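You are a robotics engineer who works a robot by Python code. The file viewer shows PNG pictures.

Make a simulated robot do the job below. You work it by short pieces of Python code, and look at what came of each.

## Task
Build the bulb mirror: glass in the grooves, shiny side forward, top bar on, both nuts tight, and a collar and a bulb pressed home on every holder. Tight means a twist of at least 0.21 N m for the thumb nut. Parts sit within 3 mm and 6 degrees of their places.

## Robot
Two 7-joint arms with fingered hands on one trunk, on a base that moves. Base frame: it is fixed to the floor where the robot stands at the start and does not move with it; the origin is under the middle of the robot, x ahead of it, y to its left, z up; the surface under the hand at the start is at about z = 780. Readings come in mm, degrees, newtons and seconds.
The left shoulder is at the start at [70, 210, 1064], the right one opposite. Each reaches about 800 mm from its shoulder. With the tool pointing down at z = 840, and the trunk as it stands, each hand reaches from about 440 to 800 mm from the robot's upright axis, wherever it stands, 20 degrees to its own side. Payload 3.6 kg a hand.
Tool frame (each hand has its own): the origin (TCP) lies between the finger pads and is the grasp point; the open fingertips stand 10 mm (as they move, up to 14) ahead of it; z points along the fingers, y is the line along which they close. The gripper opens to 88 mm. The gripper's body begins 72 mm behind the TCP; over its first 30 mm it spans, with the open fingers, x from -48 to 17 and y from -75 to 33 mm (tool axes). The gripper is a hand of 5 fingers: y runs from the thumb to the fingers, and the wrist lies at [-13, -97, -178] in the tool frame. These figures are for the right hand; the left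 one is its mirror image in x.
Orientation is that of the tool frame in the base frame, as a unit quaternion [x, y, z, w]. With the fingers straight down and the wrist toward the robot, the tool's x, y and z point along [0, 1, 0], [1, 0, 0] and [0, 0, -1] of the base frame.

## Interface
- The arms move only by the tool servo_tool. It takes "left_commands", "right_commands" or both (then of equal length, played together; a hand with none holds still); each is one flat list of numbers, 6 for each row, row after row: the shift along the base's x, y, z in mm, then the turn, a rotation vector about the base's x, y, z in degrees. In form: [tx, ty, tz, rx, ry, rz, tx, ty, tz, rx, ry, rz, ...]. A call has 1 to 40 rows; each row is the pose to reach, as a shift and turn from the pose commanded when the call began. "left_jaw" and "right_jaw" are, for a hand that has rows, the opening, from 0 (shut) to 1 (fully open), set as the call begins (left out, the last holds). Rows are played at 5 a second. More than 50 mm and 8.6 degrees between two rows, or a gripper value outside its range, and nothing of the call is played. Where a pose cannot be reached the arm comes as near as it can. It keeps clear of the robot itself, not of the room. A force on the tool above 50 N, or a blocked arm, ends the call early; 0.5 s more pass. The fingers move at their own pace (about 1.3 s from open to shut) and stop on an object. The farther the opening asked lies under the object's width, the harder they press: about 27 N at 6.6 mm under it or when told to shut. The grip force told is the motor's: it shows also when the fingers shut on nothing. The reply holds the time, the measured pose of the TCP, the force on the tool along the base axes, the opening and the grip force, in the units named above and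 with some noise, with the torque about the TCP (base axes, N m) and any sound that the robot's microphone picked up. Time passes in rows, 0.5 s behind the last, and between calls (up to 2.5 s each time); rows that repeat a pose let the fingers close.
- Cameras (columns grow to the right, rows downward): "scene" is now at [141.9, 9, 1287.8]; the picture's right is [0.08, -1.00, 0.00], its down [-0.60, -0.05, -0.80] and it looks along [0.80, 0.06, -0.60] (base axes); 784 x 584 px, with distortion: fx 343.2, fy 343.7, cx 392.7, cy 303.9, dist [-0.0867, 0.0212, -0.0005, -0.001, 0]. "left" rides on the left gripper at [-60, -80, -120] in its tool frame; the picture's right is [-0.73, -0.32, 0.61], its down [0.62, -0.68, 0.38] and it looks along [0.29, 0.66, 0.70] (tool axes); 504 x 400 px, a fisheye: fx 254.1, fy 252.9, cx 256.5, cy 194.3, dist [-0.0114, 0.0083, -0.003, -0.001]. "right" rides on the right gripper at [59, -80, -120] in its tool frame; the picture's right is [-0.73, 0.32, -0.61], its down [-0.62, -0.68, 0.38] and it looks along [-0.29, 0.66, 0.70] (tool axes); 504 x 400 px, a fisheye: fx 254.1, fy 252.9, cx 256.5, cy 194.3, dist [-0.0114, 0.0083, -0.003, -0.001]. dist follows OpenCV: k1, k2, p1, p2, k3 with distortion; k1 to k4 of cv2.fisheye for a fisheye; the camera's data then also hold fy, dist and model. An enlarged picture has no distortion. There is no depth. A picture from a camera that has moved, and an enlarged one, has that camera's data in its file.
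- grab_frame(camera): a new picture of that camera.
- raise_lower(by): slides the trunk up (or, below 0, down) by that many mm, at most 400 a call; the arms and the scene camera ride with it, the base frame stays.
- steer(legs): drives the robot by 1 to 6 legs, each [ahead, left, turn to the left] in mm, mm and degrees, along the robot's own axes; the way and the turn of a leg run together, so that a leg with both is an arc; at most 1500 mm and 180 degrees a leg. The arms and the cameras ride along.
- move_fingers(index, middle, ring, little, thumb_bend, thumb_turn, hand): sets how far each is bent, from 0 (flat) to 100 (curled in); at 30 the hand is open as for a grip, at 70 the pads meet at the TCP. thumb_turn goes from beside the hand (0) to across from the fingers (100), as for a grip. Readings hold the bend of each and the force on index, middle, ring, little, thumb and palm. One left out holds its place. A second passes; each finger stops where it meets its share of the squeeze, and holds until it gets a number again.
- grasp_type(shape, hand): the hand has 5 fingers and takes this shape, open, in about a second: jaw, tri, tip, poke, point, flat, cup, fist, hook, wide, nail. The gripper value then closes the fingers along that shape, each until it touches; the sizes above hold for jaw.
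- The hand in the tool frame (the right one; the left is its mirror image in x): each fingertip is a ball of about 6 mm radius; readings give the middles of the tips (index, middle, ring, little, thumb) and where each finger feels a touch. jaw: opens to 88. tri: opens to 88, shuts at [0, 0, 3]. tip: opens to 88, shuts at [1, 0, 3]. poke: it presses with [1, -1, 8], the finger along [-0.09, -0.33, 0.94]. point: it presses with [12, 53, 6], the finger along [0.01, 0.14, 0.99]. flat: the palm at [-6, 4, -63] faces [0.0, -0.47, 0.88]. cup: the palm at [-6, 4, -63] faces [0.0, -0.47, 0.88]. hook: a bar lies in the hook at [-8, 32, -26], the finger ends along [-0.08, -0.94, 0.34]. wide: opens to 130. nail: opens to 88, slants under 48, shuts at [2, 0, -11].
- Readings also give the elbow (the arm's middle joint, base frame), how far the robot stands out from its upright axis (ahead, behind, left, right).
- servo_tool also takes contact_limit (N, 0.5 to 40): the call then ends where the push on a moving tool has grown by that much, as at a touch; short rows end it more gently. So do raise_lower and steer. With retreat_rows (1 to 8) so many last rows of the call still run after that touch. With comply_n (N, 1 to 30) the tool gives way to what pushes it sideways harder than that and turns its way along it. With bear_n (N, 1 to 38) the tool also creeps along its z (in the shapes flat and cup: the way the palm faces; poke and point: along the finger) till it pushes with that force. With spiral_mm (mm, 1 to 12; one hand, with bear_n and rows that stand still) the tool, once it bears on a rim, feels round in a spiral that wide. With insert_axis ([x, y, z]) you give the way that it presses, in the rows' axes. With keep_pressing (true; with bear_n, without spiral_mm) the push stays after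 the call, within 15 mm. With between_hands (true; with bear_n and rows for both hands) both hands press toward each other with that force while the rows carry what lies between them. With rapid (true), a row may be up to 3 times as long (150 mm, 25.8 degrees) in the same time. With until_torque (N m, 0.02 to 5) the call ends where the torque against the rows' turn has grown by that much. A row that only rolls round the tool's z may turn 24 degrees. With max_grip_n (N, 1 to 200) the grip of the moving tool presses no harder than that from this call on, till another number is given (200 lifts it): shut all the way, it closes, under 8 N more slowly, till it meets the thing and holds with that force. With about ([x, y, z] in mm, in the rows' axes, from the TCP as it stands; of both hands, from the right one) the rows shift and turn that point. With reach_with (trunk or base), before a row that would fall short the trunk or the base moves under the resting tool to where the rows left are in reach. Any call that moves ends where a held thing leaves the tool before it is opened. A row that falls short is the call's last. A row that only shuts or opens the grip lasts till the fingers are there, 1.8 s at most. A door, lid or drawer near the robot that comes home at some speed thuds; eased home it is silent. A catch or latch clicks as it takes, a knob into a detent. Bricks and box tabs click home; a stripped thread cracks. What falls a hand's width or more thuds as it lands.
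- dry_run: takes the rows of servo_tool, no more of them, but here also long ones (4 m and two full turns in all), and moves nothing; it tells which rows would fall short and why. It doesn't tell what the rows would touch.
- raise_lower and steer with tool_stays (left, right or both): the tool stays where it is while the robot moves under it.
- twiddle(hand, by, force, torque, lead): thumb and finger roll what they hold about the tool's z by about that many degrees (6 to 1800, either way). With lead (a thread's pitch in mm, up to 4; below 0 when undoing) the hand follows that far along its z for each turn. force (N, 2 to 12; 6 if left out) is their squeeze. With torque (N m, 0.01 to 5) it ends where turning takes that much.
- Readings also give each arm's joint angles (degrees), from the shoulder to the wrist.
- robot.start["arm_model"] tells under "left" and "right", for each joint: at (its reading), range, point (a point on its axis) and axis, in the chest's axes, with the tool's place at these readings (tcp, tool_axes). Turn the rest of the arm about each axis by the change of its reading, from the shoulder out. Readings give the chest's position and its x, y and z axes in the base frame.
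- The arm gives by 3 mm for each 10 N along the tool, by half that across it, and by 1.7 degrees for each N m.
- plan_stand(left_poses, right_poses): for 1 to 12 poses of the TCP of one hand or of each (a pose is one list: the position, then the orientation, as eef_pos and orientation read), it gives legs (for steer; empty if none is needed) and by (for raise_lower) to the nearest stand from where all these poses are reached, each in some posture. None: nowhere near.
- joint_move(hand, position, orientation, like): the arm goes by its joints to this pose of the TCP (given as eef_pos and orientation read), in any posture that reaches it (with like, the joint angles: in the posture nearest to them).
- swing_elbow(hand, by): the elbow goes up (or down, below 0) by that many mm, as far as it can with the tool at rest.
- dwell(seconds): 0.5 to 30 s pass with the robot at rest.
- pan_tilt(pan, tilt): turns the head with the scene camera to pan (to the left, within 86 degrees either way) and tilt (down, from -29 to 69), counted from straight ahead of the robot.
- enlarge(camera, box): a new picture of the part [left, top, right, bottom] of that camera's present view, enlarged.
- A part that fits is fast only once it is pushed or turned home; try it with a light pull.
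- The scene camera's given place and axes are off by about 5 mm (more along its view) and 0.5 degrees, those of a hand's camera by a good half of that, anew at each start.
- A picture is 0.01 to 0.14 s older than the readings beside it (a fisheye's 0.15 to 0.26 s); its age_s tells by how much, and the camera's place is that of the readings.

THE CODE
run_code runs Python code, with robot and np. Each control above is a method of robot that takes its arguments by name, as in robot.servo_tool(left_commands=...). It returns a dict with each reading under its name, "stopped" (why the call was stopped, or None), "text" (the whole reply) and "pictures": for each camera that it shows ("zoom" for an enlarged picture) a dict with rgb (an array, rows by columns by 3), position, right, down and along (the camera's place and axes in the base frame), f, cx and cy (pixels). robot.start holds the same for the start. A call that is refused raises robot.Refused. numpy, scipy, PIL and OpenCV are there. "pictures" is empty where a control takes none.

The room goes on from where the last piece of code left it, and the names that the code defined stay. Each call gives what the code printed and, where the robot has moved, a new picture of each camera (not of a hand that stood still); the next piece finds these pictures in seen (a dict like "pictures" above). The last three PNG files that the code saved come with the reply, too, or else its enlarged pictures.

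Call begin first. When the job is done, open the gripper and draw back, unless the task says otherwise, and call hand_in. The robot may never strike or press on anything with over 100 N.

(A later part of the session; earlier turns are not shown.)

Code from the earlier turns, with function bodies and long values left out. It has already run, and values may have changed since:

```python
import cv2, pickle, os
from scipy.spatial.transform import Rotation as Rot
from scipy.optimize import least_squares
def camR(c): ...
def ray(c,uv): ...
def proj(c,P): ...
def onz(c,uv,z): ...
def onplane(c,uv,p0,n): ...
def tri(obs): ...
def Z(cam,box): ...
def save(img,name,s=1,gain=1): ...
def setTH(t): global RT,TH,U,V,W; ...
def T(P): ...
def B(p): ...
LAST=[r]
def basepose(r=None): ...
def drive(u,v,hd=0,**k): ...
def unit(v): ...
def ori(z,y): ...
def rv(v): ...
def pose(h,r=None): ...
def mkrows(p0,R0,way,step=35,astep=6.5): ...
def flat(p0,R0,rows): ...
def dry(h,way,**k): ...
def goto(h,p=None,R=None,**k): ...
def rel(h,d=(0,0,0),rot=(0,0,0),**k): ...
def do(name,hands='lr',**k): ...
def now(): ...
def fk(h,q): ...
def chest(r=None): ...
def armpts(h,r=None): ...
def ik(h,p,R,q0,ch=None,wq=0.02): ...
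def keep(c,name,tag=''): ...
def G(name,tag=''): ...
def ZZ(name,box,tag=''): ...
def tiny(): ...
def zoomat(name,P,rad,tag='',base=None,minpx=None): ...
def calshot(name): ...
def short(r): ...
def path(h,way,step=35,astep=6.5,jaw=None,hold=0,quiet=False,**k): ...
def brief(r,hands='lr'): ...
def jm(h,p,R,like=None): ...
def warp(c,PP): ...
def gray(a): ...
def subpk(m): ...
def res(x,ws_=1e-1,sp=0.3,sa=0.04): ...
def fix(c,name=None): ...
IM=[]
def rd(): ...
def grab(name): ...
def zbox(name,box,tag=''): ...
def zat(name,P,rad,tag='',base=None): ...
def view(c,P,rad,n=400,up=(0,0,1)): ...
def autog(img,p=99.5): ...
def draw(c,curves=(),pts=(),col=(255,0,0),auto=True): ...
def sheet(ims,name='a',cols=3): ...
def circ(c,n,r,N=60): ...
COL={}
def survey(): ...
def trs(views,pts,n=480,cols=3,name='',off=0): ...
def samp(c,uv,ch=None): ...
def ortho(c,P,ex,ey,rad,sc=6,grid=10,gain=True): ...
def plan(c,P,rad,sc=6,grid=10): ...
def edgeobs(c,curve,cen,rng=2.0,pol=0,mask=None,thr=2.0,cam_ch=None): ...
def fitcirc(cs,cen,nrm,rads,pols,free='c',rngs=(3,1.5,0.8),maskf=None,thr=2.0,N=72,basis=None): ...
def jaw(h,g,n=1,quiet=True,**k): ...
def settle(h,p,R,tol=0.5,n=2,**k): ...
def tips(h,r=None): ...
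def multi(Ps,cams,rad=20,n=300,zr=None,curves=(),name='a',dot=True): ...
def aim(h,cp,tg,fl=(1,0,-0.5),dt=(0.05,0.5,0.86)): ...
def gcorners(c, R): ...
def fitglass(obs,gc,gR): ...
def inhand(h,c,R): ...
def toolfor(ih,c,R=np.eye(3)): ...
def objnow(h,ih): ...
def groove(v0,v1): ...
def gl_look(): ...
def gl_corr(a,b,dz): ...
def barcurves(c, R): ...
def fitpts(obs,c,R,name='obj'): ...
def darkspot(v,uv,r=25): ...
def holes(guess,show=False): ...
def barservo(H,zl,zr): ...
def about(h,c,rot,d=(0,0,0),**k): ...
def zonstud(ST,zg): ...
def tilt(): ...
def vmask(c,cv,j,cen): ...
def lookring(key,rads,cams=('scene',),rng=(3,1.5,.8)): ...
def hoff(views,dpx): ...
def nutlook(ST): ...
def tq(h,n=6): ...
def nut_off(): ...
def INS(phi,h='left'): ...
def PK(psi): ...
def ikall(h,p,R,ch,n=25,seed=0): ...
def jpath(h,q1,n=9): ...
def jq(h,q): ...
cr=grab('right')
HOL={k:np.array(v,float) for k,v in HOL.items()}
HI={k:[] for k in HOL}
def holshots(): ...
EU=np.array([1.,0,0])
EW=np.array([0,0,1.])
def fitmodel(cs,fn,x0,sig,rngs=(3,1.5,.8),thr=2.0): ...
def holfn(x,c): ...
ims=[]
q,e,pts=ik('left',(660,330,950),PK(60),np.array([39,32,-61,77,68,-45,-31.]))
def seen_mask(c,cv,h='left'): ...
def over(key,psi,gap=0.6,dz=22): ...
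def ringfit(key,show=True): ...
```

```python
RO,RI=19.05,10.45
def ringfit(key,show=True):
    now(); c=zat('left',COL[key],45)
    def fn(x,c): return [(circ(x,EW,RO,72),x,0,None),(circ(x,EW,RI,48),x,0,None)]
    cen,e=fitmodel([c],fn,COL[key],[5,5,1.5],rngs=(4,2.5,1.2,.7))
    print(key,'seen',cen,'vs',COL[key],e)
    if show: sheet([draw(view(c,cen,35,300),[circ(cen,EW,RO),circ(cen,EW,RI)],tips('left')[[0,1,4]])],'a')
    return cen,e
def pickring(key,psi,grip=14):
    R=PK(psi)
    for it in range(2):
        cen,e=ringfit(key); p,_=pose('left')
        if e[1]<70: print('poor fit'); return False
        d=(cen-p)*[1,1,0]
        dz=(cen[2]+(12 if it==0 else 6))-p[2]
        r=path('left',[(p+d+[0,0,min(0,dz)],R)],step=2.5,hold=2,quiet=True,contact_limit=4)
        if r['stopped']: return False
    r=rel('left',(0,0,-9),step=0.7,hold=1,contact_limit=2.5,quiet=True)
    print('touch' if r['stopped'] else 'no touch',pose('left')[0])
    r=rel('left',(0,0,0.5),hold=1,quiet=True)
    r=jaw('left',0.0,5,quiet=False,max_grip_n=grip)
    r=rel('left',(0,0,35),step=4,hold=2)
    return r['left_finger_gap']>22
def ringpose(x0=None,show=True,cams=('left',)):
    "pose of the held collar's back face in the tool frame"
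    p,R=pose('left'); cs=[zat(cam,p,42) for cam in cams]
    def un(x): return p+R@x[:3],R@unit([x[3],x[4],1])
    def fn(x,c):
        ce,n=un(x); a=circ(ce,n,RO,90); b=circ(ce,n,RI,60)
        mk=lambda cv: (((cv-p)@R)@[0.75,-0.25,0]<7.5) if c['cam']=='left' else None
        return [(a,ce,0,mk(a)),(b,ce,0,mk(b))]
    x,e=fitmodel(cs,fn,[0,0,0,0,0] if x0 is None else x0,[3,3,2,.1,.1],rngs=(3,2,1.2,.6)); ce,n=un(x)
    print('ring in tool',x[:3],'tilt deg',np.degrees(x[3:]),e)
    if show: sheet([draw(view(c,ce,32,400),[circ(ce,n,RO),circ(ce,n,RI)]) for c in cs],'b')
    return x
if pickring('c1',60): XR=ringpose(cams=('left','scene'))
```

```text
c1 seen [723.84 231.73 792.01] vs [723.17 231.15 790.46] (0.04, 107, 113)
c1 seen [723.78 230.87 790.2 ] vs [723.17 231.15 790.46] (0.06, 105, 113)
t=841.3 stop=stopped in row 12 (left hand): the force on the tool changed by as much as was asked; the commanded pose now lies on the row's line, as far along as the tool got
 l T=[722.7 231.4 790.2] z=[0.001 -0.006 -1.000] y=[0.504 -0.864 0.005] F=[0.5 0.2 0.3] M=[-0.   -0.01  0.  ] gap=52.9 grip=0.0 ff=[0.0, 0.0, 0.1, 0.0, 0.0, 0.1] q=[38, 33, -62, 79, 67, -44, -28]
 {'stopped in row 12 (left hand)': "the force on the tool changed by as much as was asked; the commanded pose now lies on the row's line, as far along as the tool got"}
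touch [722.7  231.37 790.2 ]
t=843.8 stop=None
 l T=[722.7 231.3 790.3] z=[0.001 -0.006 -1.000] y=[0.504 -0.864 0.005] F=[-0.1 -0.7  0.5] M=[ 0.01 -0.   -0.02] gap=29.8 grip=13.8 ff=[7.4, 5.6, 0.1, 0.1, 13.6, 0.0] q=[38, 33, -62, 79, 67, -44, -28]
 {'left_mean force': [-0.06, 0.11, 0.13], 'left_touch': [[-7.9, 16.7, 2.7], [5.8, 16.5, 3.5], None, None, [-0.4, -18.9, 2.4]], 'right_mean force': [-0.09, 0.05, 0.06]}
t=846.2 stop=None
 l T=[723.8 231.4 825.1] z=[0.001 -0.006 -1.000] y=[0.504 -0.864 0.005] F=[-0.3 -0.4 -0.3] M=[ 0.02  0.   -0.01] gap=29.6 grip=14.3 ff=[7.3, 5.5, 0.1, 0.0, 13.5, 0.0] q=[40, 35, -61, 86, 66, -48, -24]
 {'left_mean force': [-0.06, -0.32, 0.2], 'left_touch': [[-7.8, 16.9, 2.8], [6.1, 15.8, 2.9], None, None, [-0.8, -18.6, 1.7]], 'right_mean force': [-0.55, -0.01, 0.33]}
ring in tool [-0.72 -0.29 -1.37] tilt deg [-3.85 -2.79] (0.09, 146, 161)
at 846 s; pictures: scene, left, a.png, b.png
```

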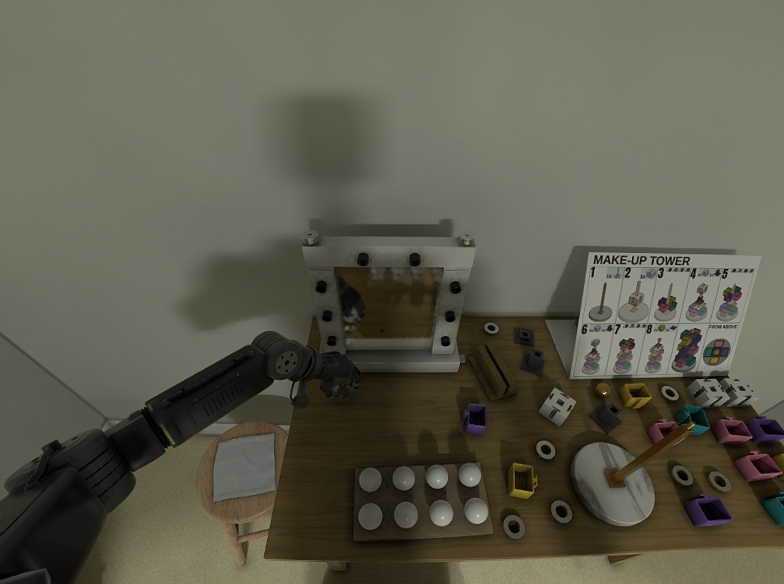

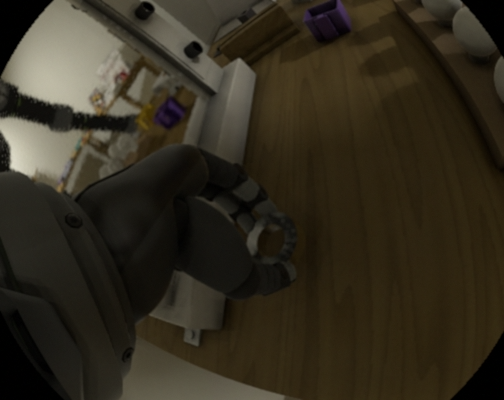

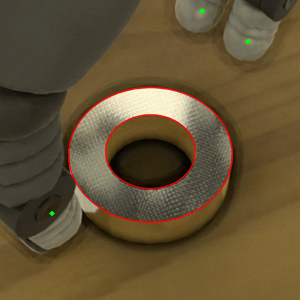

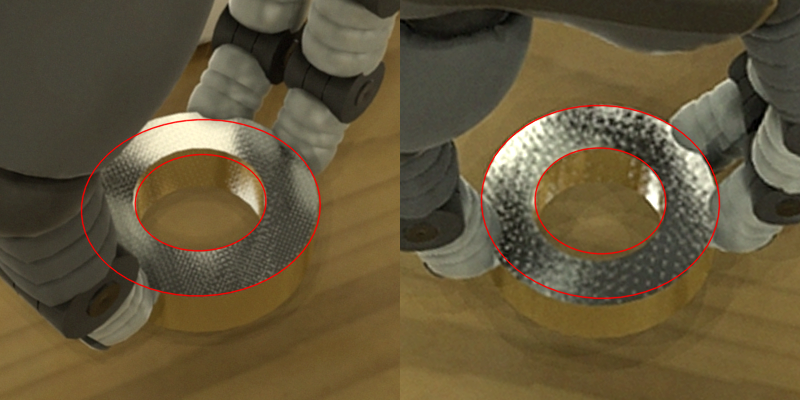

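```python
def edgeobs(c,curve,cen,rng=2.0,pol=0,mask=None,thr=2.0,cam_ch=None):
    uv=proj(c,curve); t=np.gradient(uv,axis=0); nn=np.c_[t[:,1],-t[:,0]]; nn/=np.linalg.norm(nn,axis=1,keepdims=True)
    s=np.sign(np.sum(nn*(uv-proj(c,cen)),axis=1)); nn*=s[:,None]
    pxmm=np.linalg.norm(proj(c,np.array(cen)+c['right'])-proj(c,cen))
    st=max(0.5,pxmm/10); k=np.arange(-rng*pxmm,rng*pxmm+.01,st)
    if '_c' not in c: c['_c']=np.log(cv2.GaussianBlur(c['rgb'].astype(np.float32),(0,0),max(0.8,pxmm*0.17))+12)
    P=(uv[:,None]+k[None,:,None]*nn[:,None]).astype(np.float32)
    g=cv2.remap(c['_c'],P[...,0],P[...,1],cv2.INTER_LINEAR,borderValue=(np.nan,)*3)
    d=np.nan_to_num(np.gradient(g,axis=1))*100*pxmm/st/10     # per cent for each 0.1 mm
    lum=d.mean(2); chroma=d[...,0]-d[...,2]
    sc_=np.hypot(lum,1.5*chroma) if pol==0 else lum*pol
    sc_=sc_*(1-0.5*(k/k[-1])**2)
    i=np.clip(sc_.argmax(1),1,len(k)-2); ar=np.arange(len(i)); a,b,cc_=sc_[ar,i-1],sc_[ar,i],sc_[ar,i+1]
    off=k[i]+st*np.clip((a-cc_)/(2*(a-2*b+cc_)-1e-9),-1,1)
    ok=(b>thr)&(i>1)&(i<len(k)-2)
    if mask is not None: ok&=mask
    return uv+off[:,None]*nn,nn,ok,pxmm
def ringpose(x0=None,show=True,name='b'):
    p,R=pose('left'); c=zat('left',p,42)
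    def un(x): return p+R@x[:3],R@unit([x[3],x[4],1])
    def fn(x,c):
        ce,n=un(x); a=circ(ce,n,RO,90); b=circ(ce,n,RI,60); la=(a-p)@R
        return [(a,ce,0,(la@[0.75,-0.66,0]<7)),(b,ce,0,None)]
    best=None
    for s0 in ([[0,0,-.5,0,0],[0,-1,-2,0,0],[-1,1,0,0,0]] if x0 is None else [x0,[0,0,-.5,0,0]]):
        x,e=fitmodel([c],fn,s0,[4,4,3,.06,.06],rngs=(2.5,1.5,1,.6),thr=1.2)
        if best is None or e[1]>best[1][1]: best=(x,e)
    x,e=best; ce,n=un(x)
    print('ring in tool',x[:3],'tilt deg',np.degrees(x[3:]),e)
    if show: sheet([draw(view(c,ce,30,400),[circ(ce,n,RO),circ(ce,n,RI)])],name)
    return x
XR=ringpose()
```

```text
ring in tool [-0.19  0.09 -1.37] tilt deg [-0.88 -0.38] (0.06, 109, 113)
at 846 s; pictures: b.png
```

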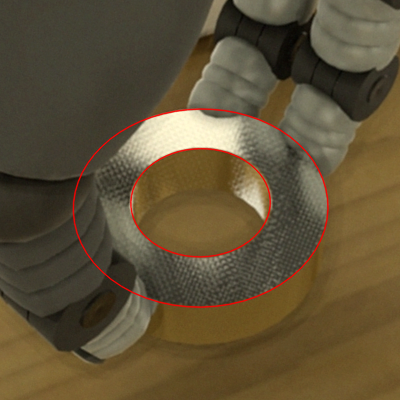

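```python
CT=10.0
def ringR(x): # tool-frame front-face centre and axis
    n=unit([x[3],x[4],1]); return x[:3]+CT*n,n
def insR(x,phi=60):
    R=INS(phi); n=R@unit([x[3],x[4],1]); return Rot.from_rotvec(np.cross(n,EU)).as_matrix()@R
hk='L2'; R=insR(XR); f,n=ringR(XR); p=HOL[hk]-[22,0,0]-R@f
way=[((700,250,900),None),((730,258,900),R),(p,R)]
print(dry('left',way).split('\n')[0])
r=path('left',way,step=15,astep=5,hold=2)
def holfit(hk,cam='left',x0=None,occ=None):
    c=zat(cam,HOL[hk],40)
    def fn(x,c):
        o=[]
        for cv,ce,pl,mk in holfn(np.r_[x,9.9,14],c):
            if occ is not None: mk=mk&~occ(c,cv)
            o.append((cv,ce,pl,mk))
        return o
    x,e=fitmodel([c],fn,HOL[hk] if x0 is None else x0,[1.5,3,3],rngs=(3,2,1.2,.6)); return x,e,c
now(); XR=ringpose(XR)
vs=[]
for cam in ['left','scene']:
    x,e,c=holfit(hk,cam); print(cam,x-HOL[hk],e); c=zat(cam,x-[12,0,0],60)
    vs.append(draw(view(c,x-[12,0,0],45,450),[circ(x+[.5,0,0],EU,9.9),circ(x+[14,0,0],EU,9.9),circ(x,EU,7)]))
sheet(vs,'a')
```

```text
every row is in reach
t=853.1 stop=None
 l T=[777.  258.7 880.5] z=[1.000 -0.011 0.009] y=[-0.005 -0.866 -0.500] F=[ 1.   0.5 -0.2] M=[-0.03  0.02 -0.02] gap=28.9 grip=14.1 ff=[7.6, 7.2, 0.0, 0.0, 13.7, 0.0] q=[24, 41, -59, 94, -32, -12, -37]
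 {'left_mean force': [0.58, 0.34, -0.87], 'left_touch': [[-6.7, 17.5, 2.5], [5.0, 15.6, 4.0], None, None, [-0.2, -19.3, 2.1]], 'right_mean force': [0.04, 0.18, -0.12]}
ring in tool [ 0.34 -0.6  -0.89] tilt deg [-0.73 -1.26] (0.08, 93, 109)
left [-2.07 -1.12  0.99] (0.13, 37, 48)
scene [ 1.55  0.31 -1.77] (0.05, 65, 67)
at 854 s; pictures: scene, left, b.png, a.png
```

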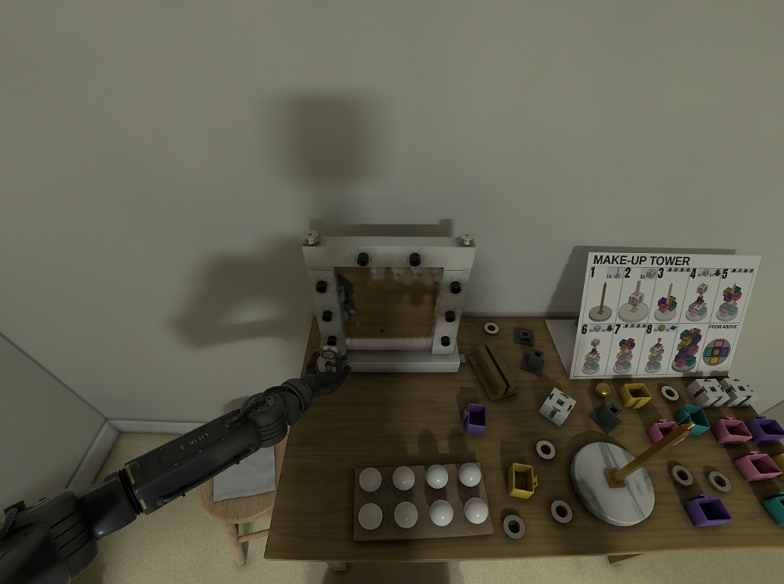

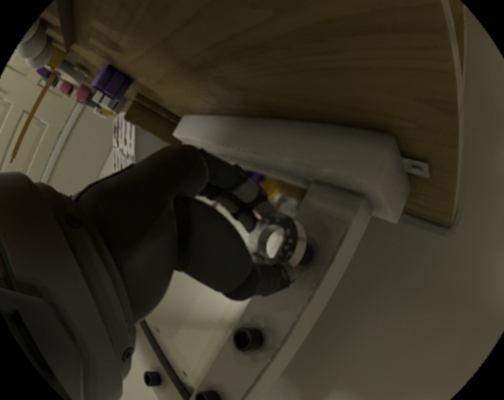

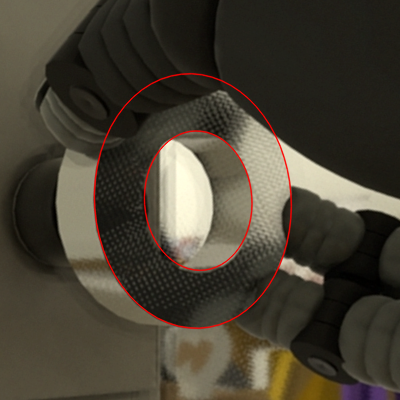

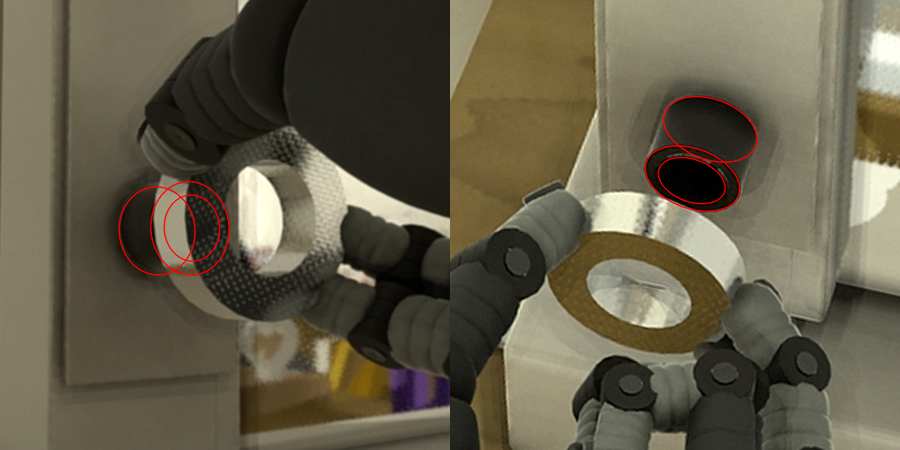

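```python
def perp(c,P):
    a=unit(P-c['position']); e1=unit(np.cross(a,[0.1,0.2,1])); return np.array([e1,np.cross(a,e1)]),a
def camoff(cam,hk,keys=None,base=None,ims=None):
    "shift of the static frame as this camera sees it, from the best seen holders near hk"
    base=base or grab(cam); out=[]
    keys=keys or sorted(HOL,key=lambda k:np.linalg.norm(HOL[k]-HOL[hk]))[1:(5 if cam=='left' else 4)]
    for k in keys:
        c=zat(cam,HOL[k],28,base=base)
        if c is None: continue
        uv=proj(c,HOL[k]+[7,0,0])
        if not(40<uv[0]<c['rgb'].shape[1]-40 and 40<uv[1]<c['rgb'].shape[0]-40): continue
        st=STATE[k]
        if st==0:
            fn=lambda x,c: holfn(np.r_[HOL[k]+x,9.9,14],c)
        elif st==1:
            def fn(x,c):
                ce=HOL[k]+x+[14-CT,0,0]; d=unit((ce-c['position'])*[0,1,1]); a=circ(ce,EU,RO,72); b=circ(HOL[k]+x+[0.5,0,0],EU,9.9,48)
                return [(a,ce,0,None),(b,HOL[k]+x,1,(b-ce)@d>1)]
        else: continue
        try: x,e=fitmodel([c],fn,[0,0,0],[1.5,1.5,1.5],rngs=(3,2,1.2,.6),thr=2.5)
        except Exception: continue
        n=sum((len(m[0]) if m[3] is None else m[3].sum()) for m in fn(x,c))
        if e[1]>0.7*n: out.append((k,x,c,e[1]/n))
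    if not out: return None
    A=[np.eye(3)/2.0];b=[np.zeros(3)]
    for k,x,c,q in out:
        E,a=perp(c,HOL[k]); w=1/(0.15+np.linalg.norm(HOL[k]-HOL[hk])*0.002); A+=[E*w,a[None]*0.8]; b+=[E@x*w,[a@x*0.8]]
    o=np.linalg.lstsq(np.vstack(A),np.concatenate(b),rcond=None)[0]
    print('  ',cam,'frame shift',o,[(k,round(q,2)) for k,x,c,q in out]); return o
STATE={k:0 for k in HOL}
def ringrel(hk,show=True):
    global XR
    now(); XR=ringpose(XR,show=False); p,R=pose('left'); ce=p+R@XR[:3]; n=R@unit([XR[3],XR[4],1])
    cl=IM[-1]; ol=camoff('left',hk); os_=camoff('scene',hk)
    cs=zat('scene',ce,40)
    fn=lambda x,c:[(circ(ce+x,n,RO,90),ce+x,0,None),(circ(ce+x,n,RI,60),ce+x,0,None)]
    s0=(0 if os_ is None else os_)-(0 if ol is None else ol)+np.zeros(3)
    xs,es=fitmodel([cs],fn,s0,[1,1,1],rngs=(2.5,1.5,1,.6),thr=1.5)
    A=[];b=[]
    E,a=perp(cl,ce); wl=1/0.25 if ol is not None else 1/1.0; rl=ce-(0 if ol is None else ol); A+=[E*wl,a[None]*1.0]; b+=[E@rl*wl,[a@rl*1.0]]
    E,a=perp(cs,ce); rs=ce+xs-(0 if os_ is None else os_)
    if es[1]>55: A+=[E*4]; b+=[E@rs*4]
    A=np.vstack(A);b=np.concatenate(b); c3=np.linalg.lstsq(A,b,rcond=None)[0]
    d=c3+CT*n-HOL[hk]; print('   scene ring',es,'resid',np.round(A@c3-b,1),'=> front face minus holder',d,'axis deg',np.degrees(n[1:]))
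    if show:
        hc=lambda o:[circ(HOL[hk]+o+[.5,0,0],EU,9.9),circ(HOL[hk]+o+[14,0,0],EU,9.9)]
        sheet([draw(view(cl,ce+[6,0,0],34,400),[circ(ce,n,RO),circ(ce,n,RI)]+hc(0 if ol is None else ol)),draw(view(cs,ce+[6,0,0],34,400),[circ(ce+xs,n,RO),circ(ce+xs,n,RI)]+hc(0 if os_ is None else os_))],'a')
    return d,n
d,n=ringrel(hk)
r=rel('left',np.array([-3.5,0,0])-d,step=2,hold=2,contact_limit=3)
d,n=ringrel(hk)
```

```text
ring in tool [ 0.28 -0.51 -1.04] tilt deg [-0.73 -1.3 ] (0.07, 90, 110)
   left frame shift [-0.11 -2.18  1.81] [('L1', np.float64(0.9)), ('TL', np.float64(1.0))]
   scene frame shift [ 0.36 -0.02 -0.46] [('L1', np.float64(1.0)), ('L0', np.float64(1.0)), ('TL', np.float64(1.0))]
   scene ring (0.13, 112, 114) resid [-0.1 -0.3  1.7 -0.3  0.4] => front face minus holder [-20.42   2.39   0.11] axis deg [0.98 0.49]
t=856.5 stop=None
 l T=[795.4 256.9 878.8] z=[1.000 -0.009 0.010] y=[-0.003 -0.865 -0.502] F=[ 0.5 -0.4  0.7] M=[ 0.03 -0.01  0.01] gap=28.8 grip=14.0 ff=[7.9, 6.7, 0.1, 0.0, 13.6, 0.0] q=[27, 39, -60, 91, -31, -11, -37]
 {'left_mean force': [-0.1, 0.02, -0.24], 'left_touch': [[-7.0, 17.8, 2.5], [4.5, 15.8, 3.2], None, None, [-0.6, -19.1, 1.5]], 'right_mean force': [-0.07, -0.01, -0.3]}
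ring in tool [0.47 0.05 0.07] tilt deg [-0.23 -0.16] (0.09, 99, 107)
   left frame shift [-0.1  -1.52  1.38] [('L1', np.float64(0.93)), ('TL', np.float64(1.0))]
   scene frame shift [ 0.38 -0.01 -0.41] [('L1', np.float64(1.0)), ('L0', np.float64(1.0)), ('TL', np.float64(1.0))]
   scene ring (0.09, 120, 120) resid [-0.1 -0.1 -0.6  0.2  0.1] => front face minus holder [-2.65  0.47 -1.7 ] axis deg [-0.25  0.35]
at 857 s; pictures: scene, left, a.png
```

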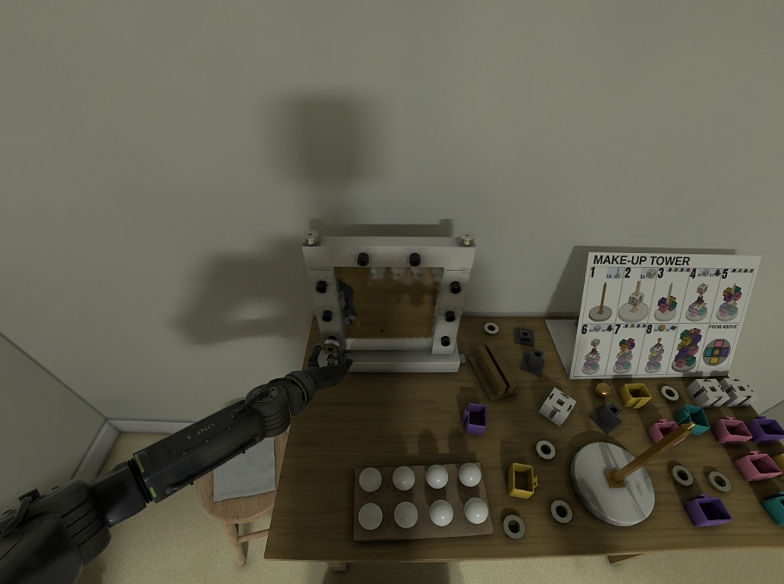

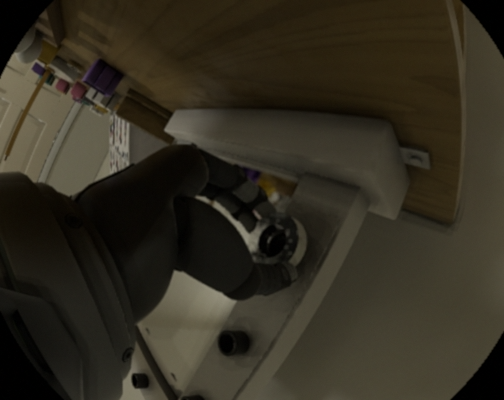

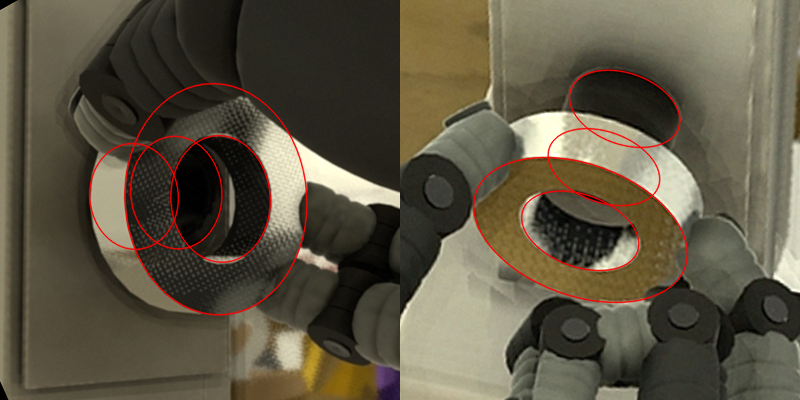

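```python
def align(hk,d,meas,gap=-2.0,tol=0.45,nmax=5):
    for i in range(nmax):
        if np.linalg.norm(d[1:])<tol: break
        c=np.array([gap,0,0])-d; c[1:]*=0.85
        r=rel('left',c,step=0.5,hold=2,quiet=True); d,n=meas(hk)
    return d
d=align(hk,d,ringrel)
if np.linalg.norm(d[1:])<0.7:
    r=rel('left',(-d[0]+9,0,0),step=0.6,hold=2,contact_limit=4)
    d,n=ringrel(hk); brief(LAST[0],'l')
```

```text
ring in tool [ 0.53 -0.26  1.97] tilt deg [ 0.15 -0.29] (0.1, 96, 110)
   left frame shift [-0.37 -1.8   2.96] [('L1', np.float64(0.93)), ('TL', np.float64(1.0))]
   scene frame shift [ 0.38 -0.05 -0.41] [('L1', np.float64(1.0)), ('L0', np.float64(1.0)), ('TL', np.float64(1.0))]
   scene ring (0.08, 126, 128) resid [-0.   0.1 -1.3  0.3 -0.2] => front face minus holder [-3.21  0.79  0.24] axis deg [-0.33  0.74]
ring in tool [-0.42 -1.52 -0.04] tilt deg [-0.45 -1.16] (0.09, 96, 108)
   left frame shift [ 0.34 -1.83  1.42] [('L1', np.float64(0.93)), ('TL', np.float64(1.0))]
   scene frame shift [ 0.36 -0.01 -0.42] [('L1', np.float64(1.0)), ('L0', np.float64(1.0)), ('TL', np.float64(1.0))]
   scene ring (0.09, 125, 128) resid [-0.2 -0.2  0.2  0.   0.3] => front face minus holder [-1.95 -0.64  0.22] axis deg [0.72 0.66]
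ring in tool [-0.43 -1.52  0.01] tilt deg [-0.38 -1.25] (0.1, 93, 109)
   left frame shift [ 0.37 -1.87  1.44] [('L1', np.float64(0.91)), ('TL', np.float64(1.0))]
   scene frame shift [ 0.35 -0.01 -0.42] [('L1', np.float64(1.0)), ('L0', np.float64(1.0)), ('TL', np.float64(1.0))]
   scene ring (0.1, 125, 127) resid [-0.1 -0.1  0.3 -0.   0.2] => front face minus holder [-1.96 -0.65  0.21] axis deg [0.77 0.77]
ring in tool [-0.19 -1.53  2.13] tilt deg [-0.15 -0.27] (0.09, 99, 108)
   left frame shift [ 0.67 -0.48  2.51] [('L1', np.float64(0.93)), ('TL', np.float64(1.0))]
   scene frame shift [ 0.37 -0.   -0.44] [('L1', np.float64(1.0)), ('L0', np.float64(1.0)), ('TL', np.float64(1.0))]
   scene ring (0.06, 126, 126) resid [-0.1 -0.  -0.7  0.2  0. ] => front face minus holder [-1.37  0.41 -0.37] axis deg [-0.2   0.48]
ring in tool [-0.53  0.09  1.78] tilt deg [-0.28 -0.6 ] (0.07, 98, 111)
   left frame shift [ 0.   -1.72  1.88] [('L1', np.float64(0.93)), ('TL', np.float64(1.0))]
   scene frame shift [ 0.36 -0.01 -0.43] [('L1', np.float64(1.0)), ('L0', np.float64(1.0)), ('TL', np.float64(1.0))]
   scene ring (0.07, 123, 124) resid [-0.  -0.  -0.2  0.1  0. ] => front face minus holder [-1.88 -0.08  0.48] axis deg [0.15 0.53]
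t=869.0 stop=None
 l T=[805.  255.  881.4] z=[1.000 -0.009 0.008] y=[-0.004 -0.865 -0.502] F=[0.  0.1 0.4] M=[-0.02 -0.03 -0.01] gap=27.7 grip=14.0 ff=[8.2, 5.3, 0.0, 0.1, 13.4, 0.0] q=[29, 38, -61, 88, -30, -10, -37]
 {'left_mean force': [0.13, 0.12, 0.15], 'left_touch': [[-8.0, 17.3, 3.3], [5.9, 14.7, 3.1], None, None, [-1.1, -18.8, 2.7]], 'right_mean force': [-0.23, 0.23, 0.06]}
ring in tool [-0.49 -1.98  2.15] tilt deg [-0.25 -0.59] (0.09, 102, 105)
   left frame shift [ 0.48 -1.08  2.27] [('L1', np.float64(0.94)), ('TL', np.float64(0.75))]
   scene frame shift [ 0.39 -0.03 -0.42] [('L1', np.float64(1.0)), ('L0', np.float64(1.0)), ('TL', np.float64(1.0))]
   scene ring (0.08, 132, 134) resid [-0.2 -0.3  0.4  0.   0.4] => front face minus holder [ 9.22 -0.2   0.27] axis deg [0.13 0.55]
t=869.5 stop=None
 l T=[805.  255.  881.4] z=[1.000 -0.009 0.008] y=[-0.004 -0.865 -0.502] F=[-0.1 -0.7  0. ] M=[-0.01  0.04 -0.02] gap=27.7 grip=14.0 ff=[8.3, 5.4, 0.0, 0.1, 13.5, 0.0] q=[29, 38, -61, 88, -30, -10, -37]
 {'left_mean force': [0.05, -0.07, 0.22], 'left_touch': [[-7.7, 16.6, 2.0], [6.3, 15.3, 2.9], None, None, [-2.0, -19.1, 3.0]], 'right_mean force': [-0.24, 0.01, -0.16]}
at 870 s; pictures: scene, left, a.png
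```

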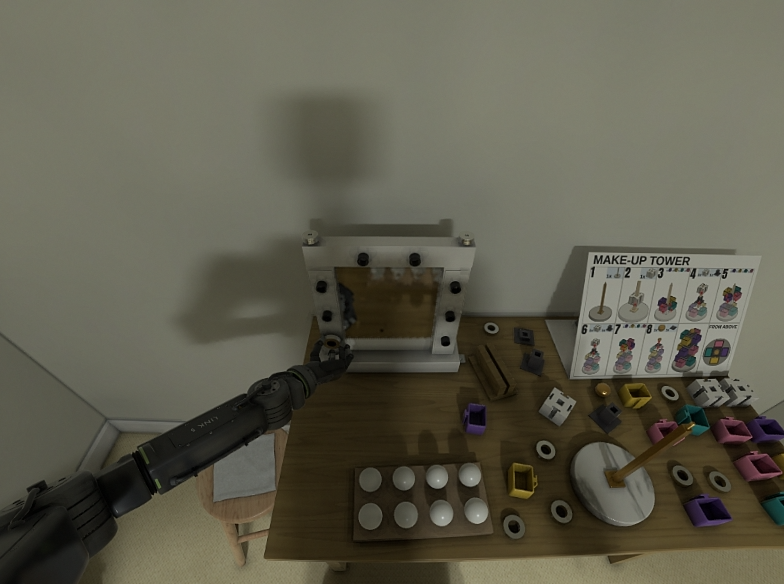

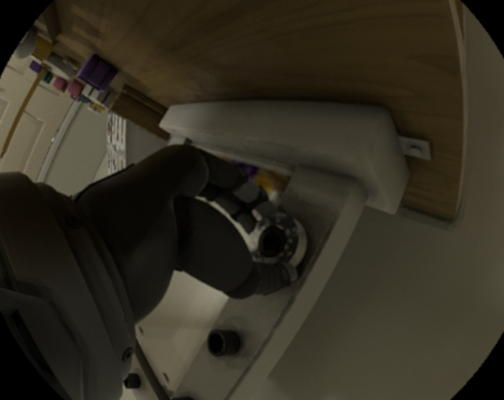

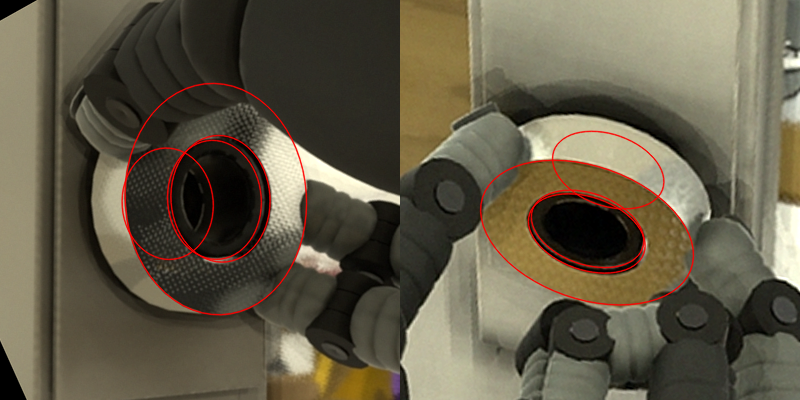

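```python
for i in range(9):
    r=rel('left',(1,0,0),step=0.5,hold=2,quiet=True)
    print(i,pose('left')[0],T(r['left_mean force']),r['left_finger forces'],{k:v for k,v in r.items() if 'sound' in k or 'heard' in k or 'click' in str(v) and k!='text' and k!='pictures'},r['stopped'])
    if T(r['left_mean force'])[0]<-9 or r['stopped']: break
d,n=ringrel(hk); brief(LAST[0],'l');
```

```text
0 [807.39 254.78 881.2 ] [ 0.29  0.26 -0.04] [8.0, 5.3, 0.1, 0.0, 13.6, 0.0] {} None
1 [806.63 255.34 880.7 ] [-0.06  0.42 -0.28] [8.2, 5.3, 0.1, 0.1, 13.3, 0.1] {} None
2 [807.92 255.13 880.3 ] [-0.1   0.01  0.47] [8.1, 6.0, 0.0, 0.1, 13.6, 0.0] {} None
3 [810.18 254.3  881.7 ] [ 0.07 -0.14 -0.09] [8.4, 6.8, 0.0, 0.1, 13.5, 0.1] {} None
4 [811.02 254.97 881.6 ] [ 0.28 -0.03 -0.34] [8.2, 6.3, 0.0, 0.0, 13.5, 0.1] {} None
5 [810.93 254.68 881.4 ] [-3.05  0.66  1.01] [11.1, 5.8, 0.1, 0.0, 14.0, 0.0] {} None
6 [810.96 254.78 881.3 ] [-4.04  0.58  0.8 ] [11.9, 6.5, 0.0, 0.1, 13.9, 0.0] {} None
7 [811.12 254.94 881.3 ] [-6.98 -0.39 -0.57] [11.9, 6.7, 0.1, 0.0, 15.5, 0.1] {} None
8 [811.12 254.62 881.2 ] [-9.06  1.61 -0.72] [12.6, 5.6, 0.1, 0.1, 17.0, 0.1] {} None
ring in tool [-0.42 -0.32 -0.79] tilt deg [ 5.6  -2.43] (0.11, 84, 99)
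   left frame shift [-0.12 -1.59  1.65] [('L1', np.float64(0.96))]
   scene frame shift [ 0.3  -0.04 -0.42] [('L1', np.float64(1.0)), ('L0', np.float64(1.0)), ('TL', np.float64(1.0))]
   scene ring (0.13, 90, 101) resid [-0.2 -0.1 -1.   0.3  0.2] => front face minus holder [11.93 -0.97  0.78] axis deg [-1.41  6.29]
t=878.1 stop=None
 l T=[811.1 254.6 881.2] z=[1.000 -0.012 0.005] y=[-0.008 -0.864 -0.503] F=[-9.1  2.   0. ] M=[ 0.11  0.07 -0.02] gap=26.8 grip=14.0 ff=[12.8, 5.5, 0.0, 0.0, 16.9, 0.2] q=[31, 37, -62, 87, -29, -10, -37]
 {'left_mean force': [-8.76, -1.39, -0.47], 'left_touch': [[-9.0, 19.2, 7.0], [6.0, 14.9, 3.3], None, None, [-1.3, -21.4, 4.1]], 'right_mean force': [0.23, 0.22, 0.18]}
at 878 s; pictures: scene, left, a.png
```

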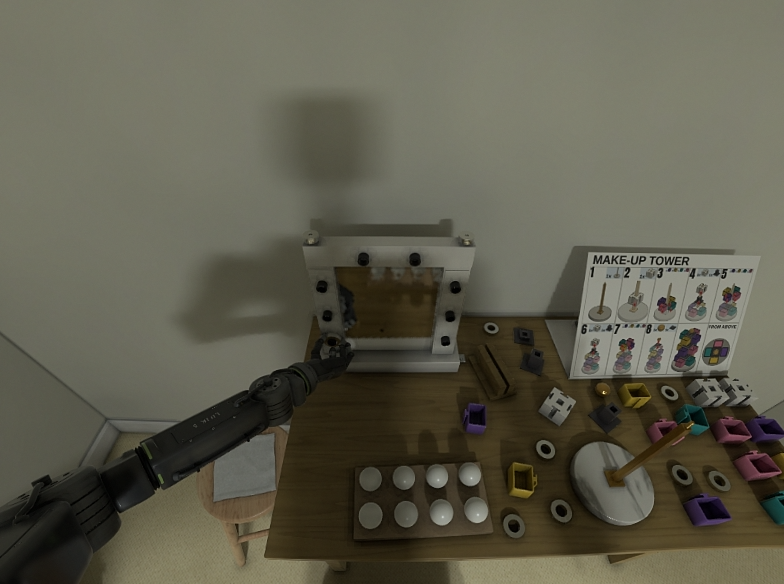

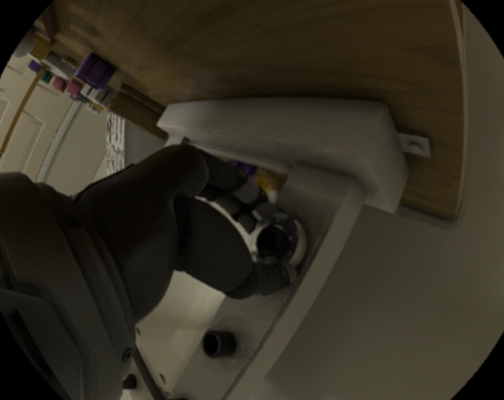

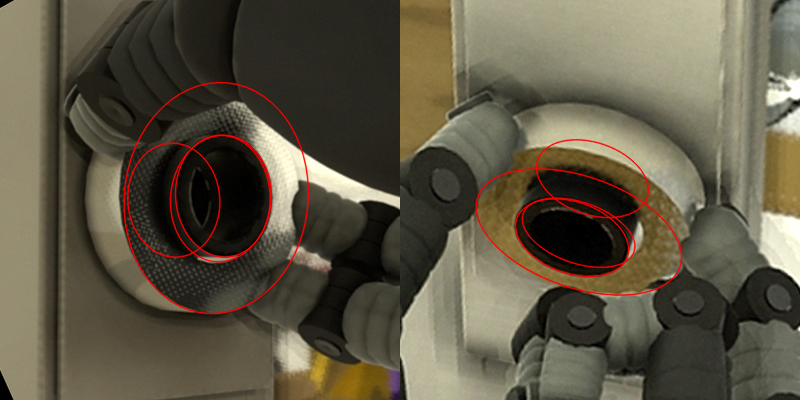

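```python
def extras(r): return {k:v for k,v in r.items() if k not in robot.start and not any(s in k for s in ['allow a turn','touch','mean force'])}
for i in range(7):
    r=rel('left',(-1,0,0),step=0.5,hold=2,quiet=True)
    print(i,pose('left')[0],T(r['left_mean force']),r['left_finger forces'],extras(r),r['stopped'])
    if T(r['left_mean force'])[0]>2.5 or r['stopped']: break
def look2(P,rad=34,cams=('left','scene'),name='a',n=400):
    vs=[view(zat(cam,P,rad*1.4),P,rad,n) for cam in cams]; sheet(vs,name); return vs
vs=look2(HOL[hk]+[6,0,0])
```

```text
0 [811.15 254.72 881.3 ] [-7.88  0.13 -0.52] [12.8, 6.1, 0.0, 0.0, 15.8, 0.1] {} None
1 [811.12 254.62 881.3 ] [-5.19  0.73 -0.5 ] [11.8, 5.7, 0.0, 0.1, 15.1, 0.0] {} None
2 [811.06 255.06 881.4 ] [-4.05 -0.4  -1.  ] [10.9, 5.8, 0.0, 0.0, 13.6, 0.0] {} None
3 [810.99 255.19 881.2 ] [-2.22  0.15  0.06] [9.8, 6.3, 0.1, 0.1, 13.8, 0.0] {} None
4 [810.95 255.73 880.7 ] [-0.08  0.31  1.06] [7.5, 6.2, 0.1, 0.1, 14.2, 0.0] {} None
5 [809.   254.89 879.7 ] [0.3  0.35 0.53] [7.3, 7.2, 0.1, 0.1, 14.2, 0.0] {} None
6 [808.78 254.54 880.  ] [ 0.3   0.28 -0.03] [7.8, 6.6, 0.1, 0.1, 13.7, 0.0] {} None
at 884 s; pictures: scene, a.png
```

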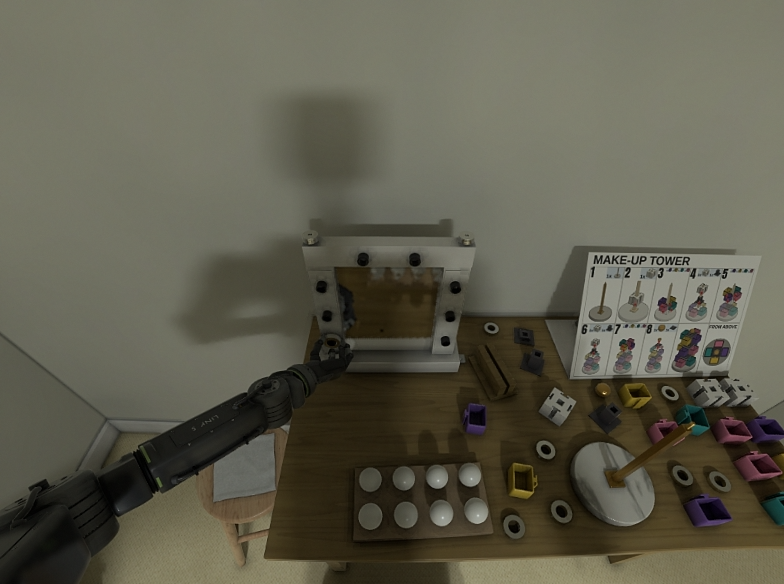

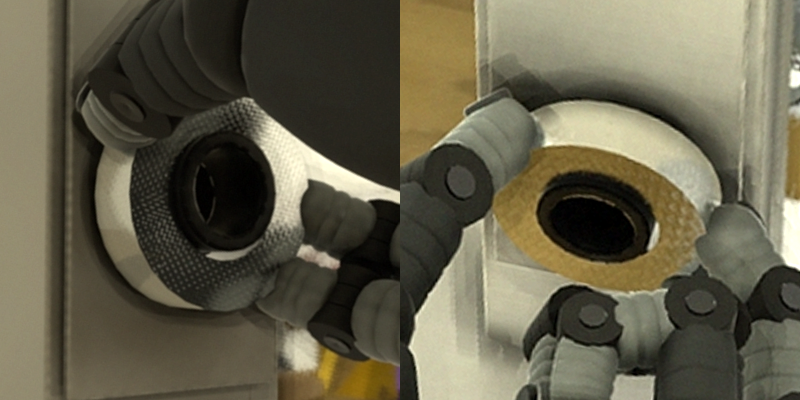

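```python
r=rel('left',(3,0,0),step=0.5,hold=2,contact_limit=2.5)
r=jaw('left',0.52,3,quiet=False)
r=rel('left',(-2.5,0,0),step=0.5,hold=2)
r=jaw('left',0.0,4,quiet=False,max_grip_n=24)
for i in range(12):
    r=rel('left',(1,0,0),step=0.5,hold=2,quiet=True)
    print(i,pose('left')[0],T(r['left_mean force']),r['left_finger forces'],np.array([t for t in r['left_touch'] if t])[:,2],extras(r),r['stopped'])
    if T(r['left_mean force'])[0]<-16 or r['stopped']: break
vs=look2(HOL[hk]+[6,0,0])
```

```text
t=886.4 stop=None
 l T=[810.7 255.  882. ] z=[1.000 -0.012 0.007] y=[-0.006 -0.865 -0.502] F=[-1.4 -0.2  0.5] M=[-0.01  0.   -0.01] gap=26.6 grip=13.2 ff=[8.8, 5.7, 0.0, 0.1, 13.1, 0.1] q=[30, 38, -61, 87, -29, -10, -37]
 {'left_mean force': [-0.68, -0.24, 0.03], 'left_touch': [[-7.3, 18.0, 4.0], [6.6, 15.0, 3.6], None, None, [-2.2, -19.2, 2.4]], 'right_mean force': [0.37, -0.26, 0.03]}
t=888.4 stop=None
 l T=[811.  254.8 881.7] z=[1.000 -0.010 0.008] y=[-0.005 -0.866 -0.500] F=[ 0.1 -1.1  0.6] M=[-0.02  0.01 -0.01] gap=46.6 grip=0.0 ff=[0.0, 0.0, 0.1, 0.2, 0.0, 0.0] q=[30, 38, -61, 87, -30, -10, -37]
 {'left_mean force': [-0.48, -0.07, -0.12], 'right_mean force': [-0.04, -0.02, 0.0]}
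t=889.9 stop=None
 l T=[808.4 256.7 880.3] z=[1.000 -0.010 0.008] y=[-0.005 -0.866 -0.500] F=[ 0.3 -0.4 -0.2] M=[ 0.03 -0.01  0.  ] gap=46.6 grip=0.0 ff=[0.0, 0.1, 0.1, 0.0, 0.0, 0.1] q=[30, 38, -61, 88, -30, -10, -37]
 {'left_mean force': [-0.06, 0.26, 0.25], 'right_mean force': [-0.36, -0.45, 0.23]}
t=891.7 stop=None
 l T=[808.4 257.  880.3] z=[1.000 -0.010 0.008] y=[-0.005 -0.866 -0.500] F=[-0.5 -0.4 -0.3] M=[-0.01  0.04  0.01] gap=27.6 grip=17.3 ff=[9.3, 6.5, 0.1, 0.0, 17.0, 0.1] q=[30, 38, -61, 88, -30, -10, -37]
 {'left_mean force': [0.11, 0.49, 0.16], 'left_touch': [[-6.9, 17.8, 3.2], [5.9, 14.8, 2.6], None, None, [1.3, -19.2, 1.8]], 'right_mean force': [-0.03, -0.11, -0.02]}
0 [808.46 255.48 880.9 ] [-0.42 -0.21  0.93] [9.9, 10.9, 0.0, 0.0, 21.2, 0.0] [3.  4.  2.9] {} None
1 [809.35 254.67 881.8 ] [-2.84  0.5   0.44] [10.8, 12.4, 0.1, 0.0, 23.5, 0.0] [1.9 5.6 2.2] {} None
2 [809.45 254.32 881.7 ] [-5.6   0.99  1.41] [11.0, 12.7, 0.1, 0.1, 24.4, 0.0] [3.2 4.8 3.4] {} None
3 [809.61 254.16 881.7 ] [-6.75  1.14  1.84] [11.3, 12.1, 0.0, 0.0, 25.0, 0.0] [3.2 5.1 2.9] {} None
4 [810.75 254.11 881.6 ] [-6.6   1.27  2.18] [12.1, 8.7, 0.1, 0.1, 23.9, 0.1] [2.9 2.7 3.2] {} None
5 [810.87 254.18 881.6 ] [-9.08  0.09  1.69] [12.4, 9.5, 0.1, 0.0, 23.9, 0.0] [2.9 2.7 3.3] {} None
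6 [810.9  254.27 881.6 ] [-8.4   0.23  2.31] [12.7, 10.5, 0.1, 0.0, 24.7, 0.0] [3.  4.3 2.6] {} None
7 [811.13 254.31 881.6 ] [-10.31  -0.07   2.  ] [13.3, 11.4, 0.0, 0.0, 25.1, 0.1] [2.4 4.1 2.1] {} None
8 [811.34 254.97 881.7 ] [-12.38   0.27   1.64] [13.5, 11.1, 0.1, 0.0, 25.6, 0.0] [3.4 3.5 1.4] {} None
9 [811.53 254.91 881.8 ] [-14.05   0.62   1.06] [14.0, 9.9, 0.0, 0.0, 25.8, 0.1] [1.9 3.9 2.4] {} None
10 [811.69 254.75 881.9 ] [-15.57   2.34   1.14] [14.0, 9.5, 0.0, 0.0, 27.2, 0.0] [3.4 3.6 2.7] {} None
11 [811.69 254.75 881.9 ] [-16.24   1.77   0.71] [14.0, 9.7, 0.0, 0.0, 27.3, 0.0] [2.8 4.3 3.4] {} None
at 904 s; pictures: scene, left, a.png
```

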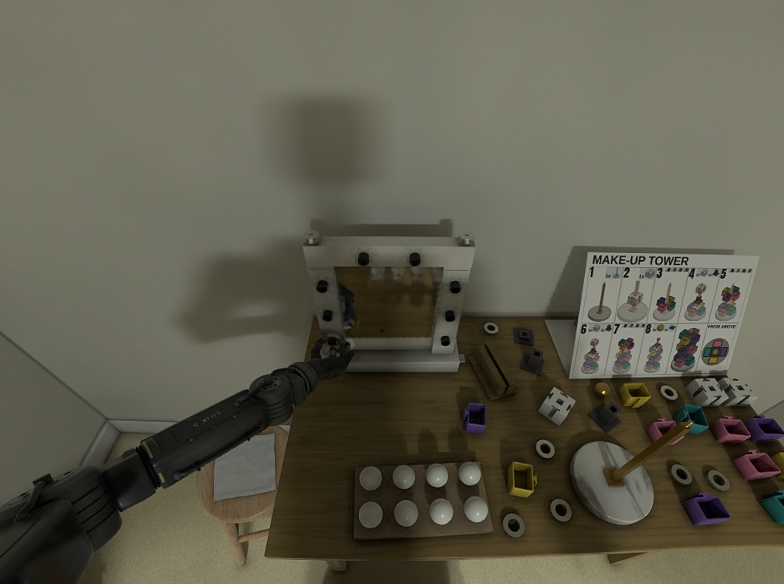

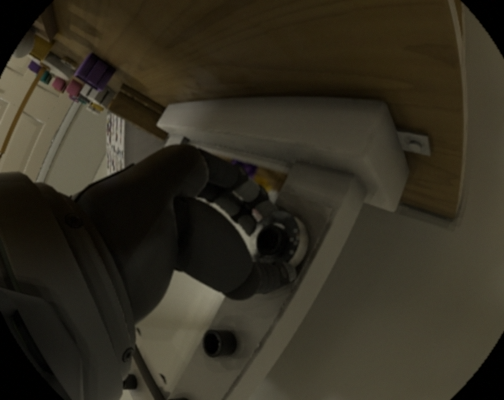

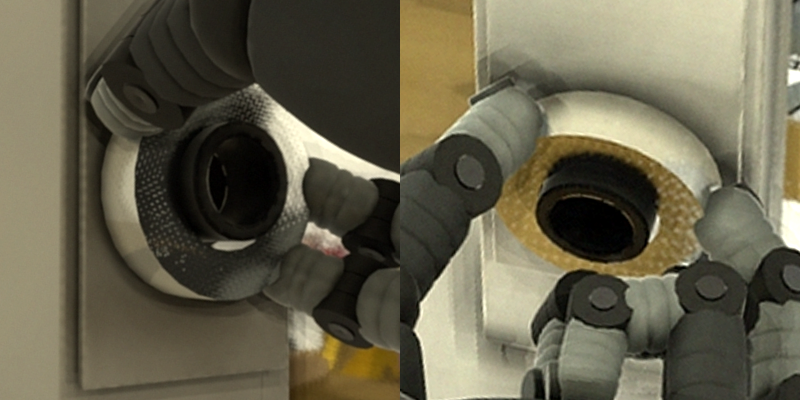

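```python
r=rel('left',(-6,0,0),step=1,hold=2,quiet=True)
for i in range(10):
    r=rel('left',(-0.8,0,0),step=0.4,hold=2,quiet=True)
    print(i,pose('left')[0],T(r['left_mean force']),r['left_finger forces'],extras(r),r['stopped'])
    if T(r['left_mean force'])[0]>2.0 or r['stopped'] or pose('left')[0][0]<808: break
vs=look2(HOL[hk]+[6,0,0])
```

```text
0 [811.09 254.84 881.8 ] [-9.1   1.69  1.85] [13.4, 9.5, 0.1, 0.0, 25.5, 0.0] {} None
1 [810.93 255.   881.5 ] [-7.27  0.08  3.94] [13.1, 10.1, 0.0, 0.1, 25.2, 0.1] {} None
2 [810.12 254.11 881.4 ] [-5.   1.4  2.2] [13.0, 9.4, 0.1, 0.0, 24.8, 0.0] {} None
3 [810.02 254.14 881.8 ] [-5.02  1.2   0.97] [13.4, 8.8, 0.1, 0.0, 23.4, 0.0] {} None
4 [809.86 253.98 881.8 ] [-3.06 -0.3   1.46] [13.5, 9.2, 0.0, 0.0, 23.2, 0.0] {} None
5 [809.67 254.35 881.6 ] [-1.48 -1.29  0.97] [13.3, 9.7, 0.1, 0.0, 23.0, 0.0] {} None
6 [809.67 254.35 881.7 ] [-1.52 -1.06  1.12] [13.5, 9.6, 0.0, 0.0, 22.8, 0.0] {} None
7 [808.88 254.82 882.2 ] [ 0.16 -0.15  1.63] [10.1, 8.4, 0.0, 0.0, 17.6, 0.0] {} None
8 [808.91 254.92 882.2 ] [0.23 0.7  1.91] [9.8, 8.5, 0.1, 0.0, 18.8, 0.0] {} None
9 [807.71 254.78 880.2 ] [ 0.92 -0.09  2.15] [12.2, 10.3, 0.1, 0.0, 22.1, 0.0] {} None
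at 915 s; pictures: scene, left, a.png
```

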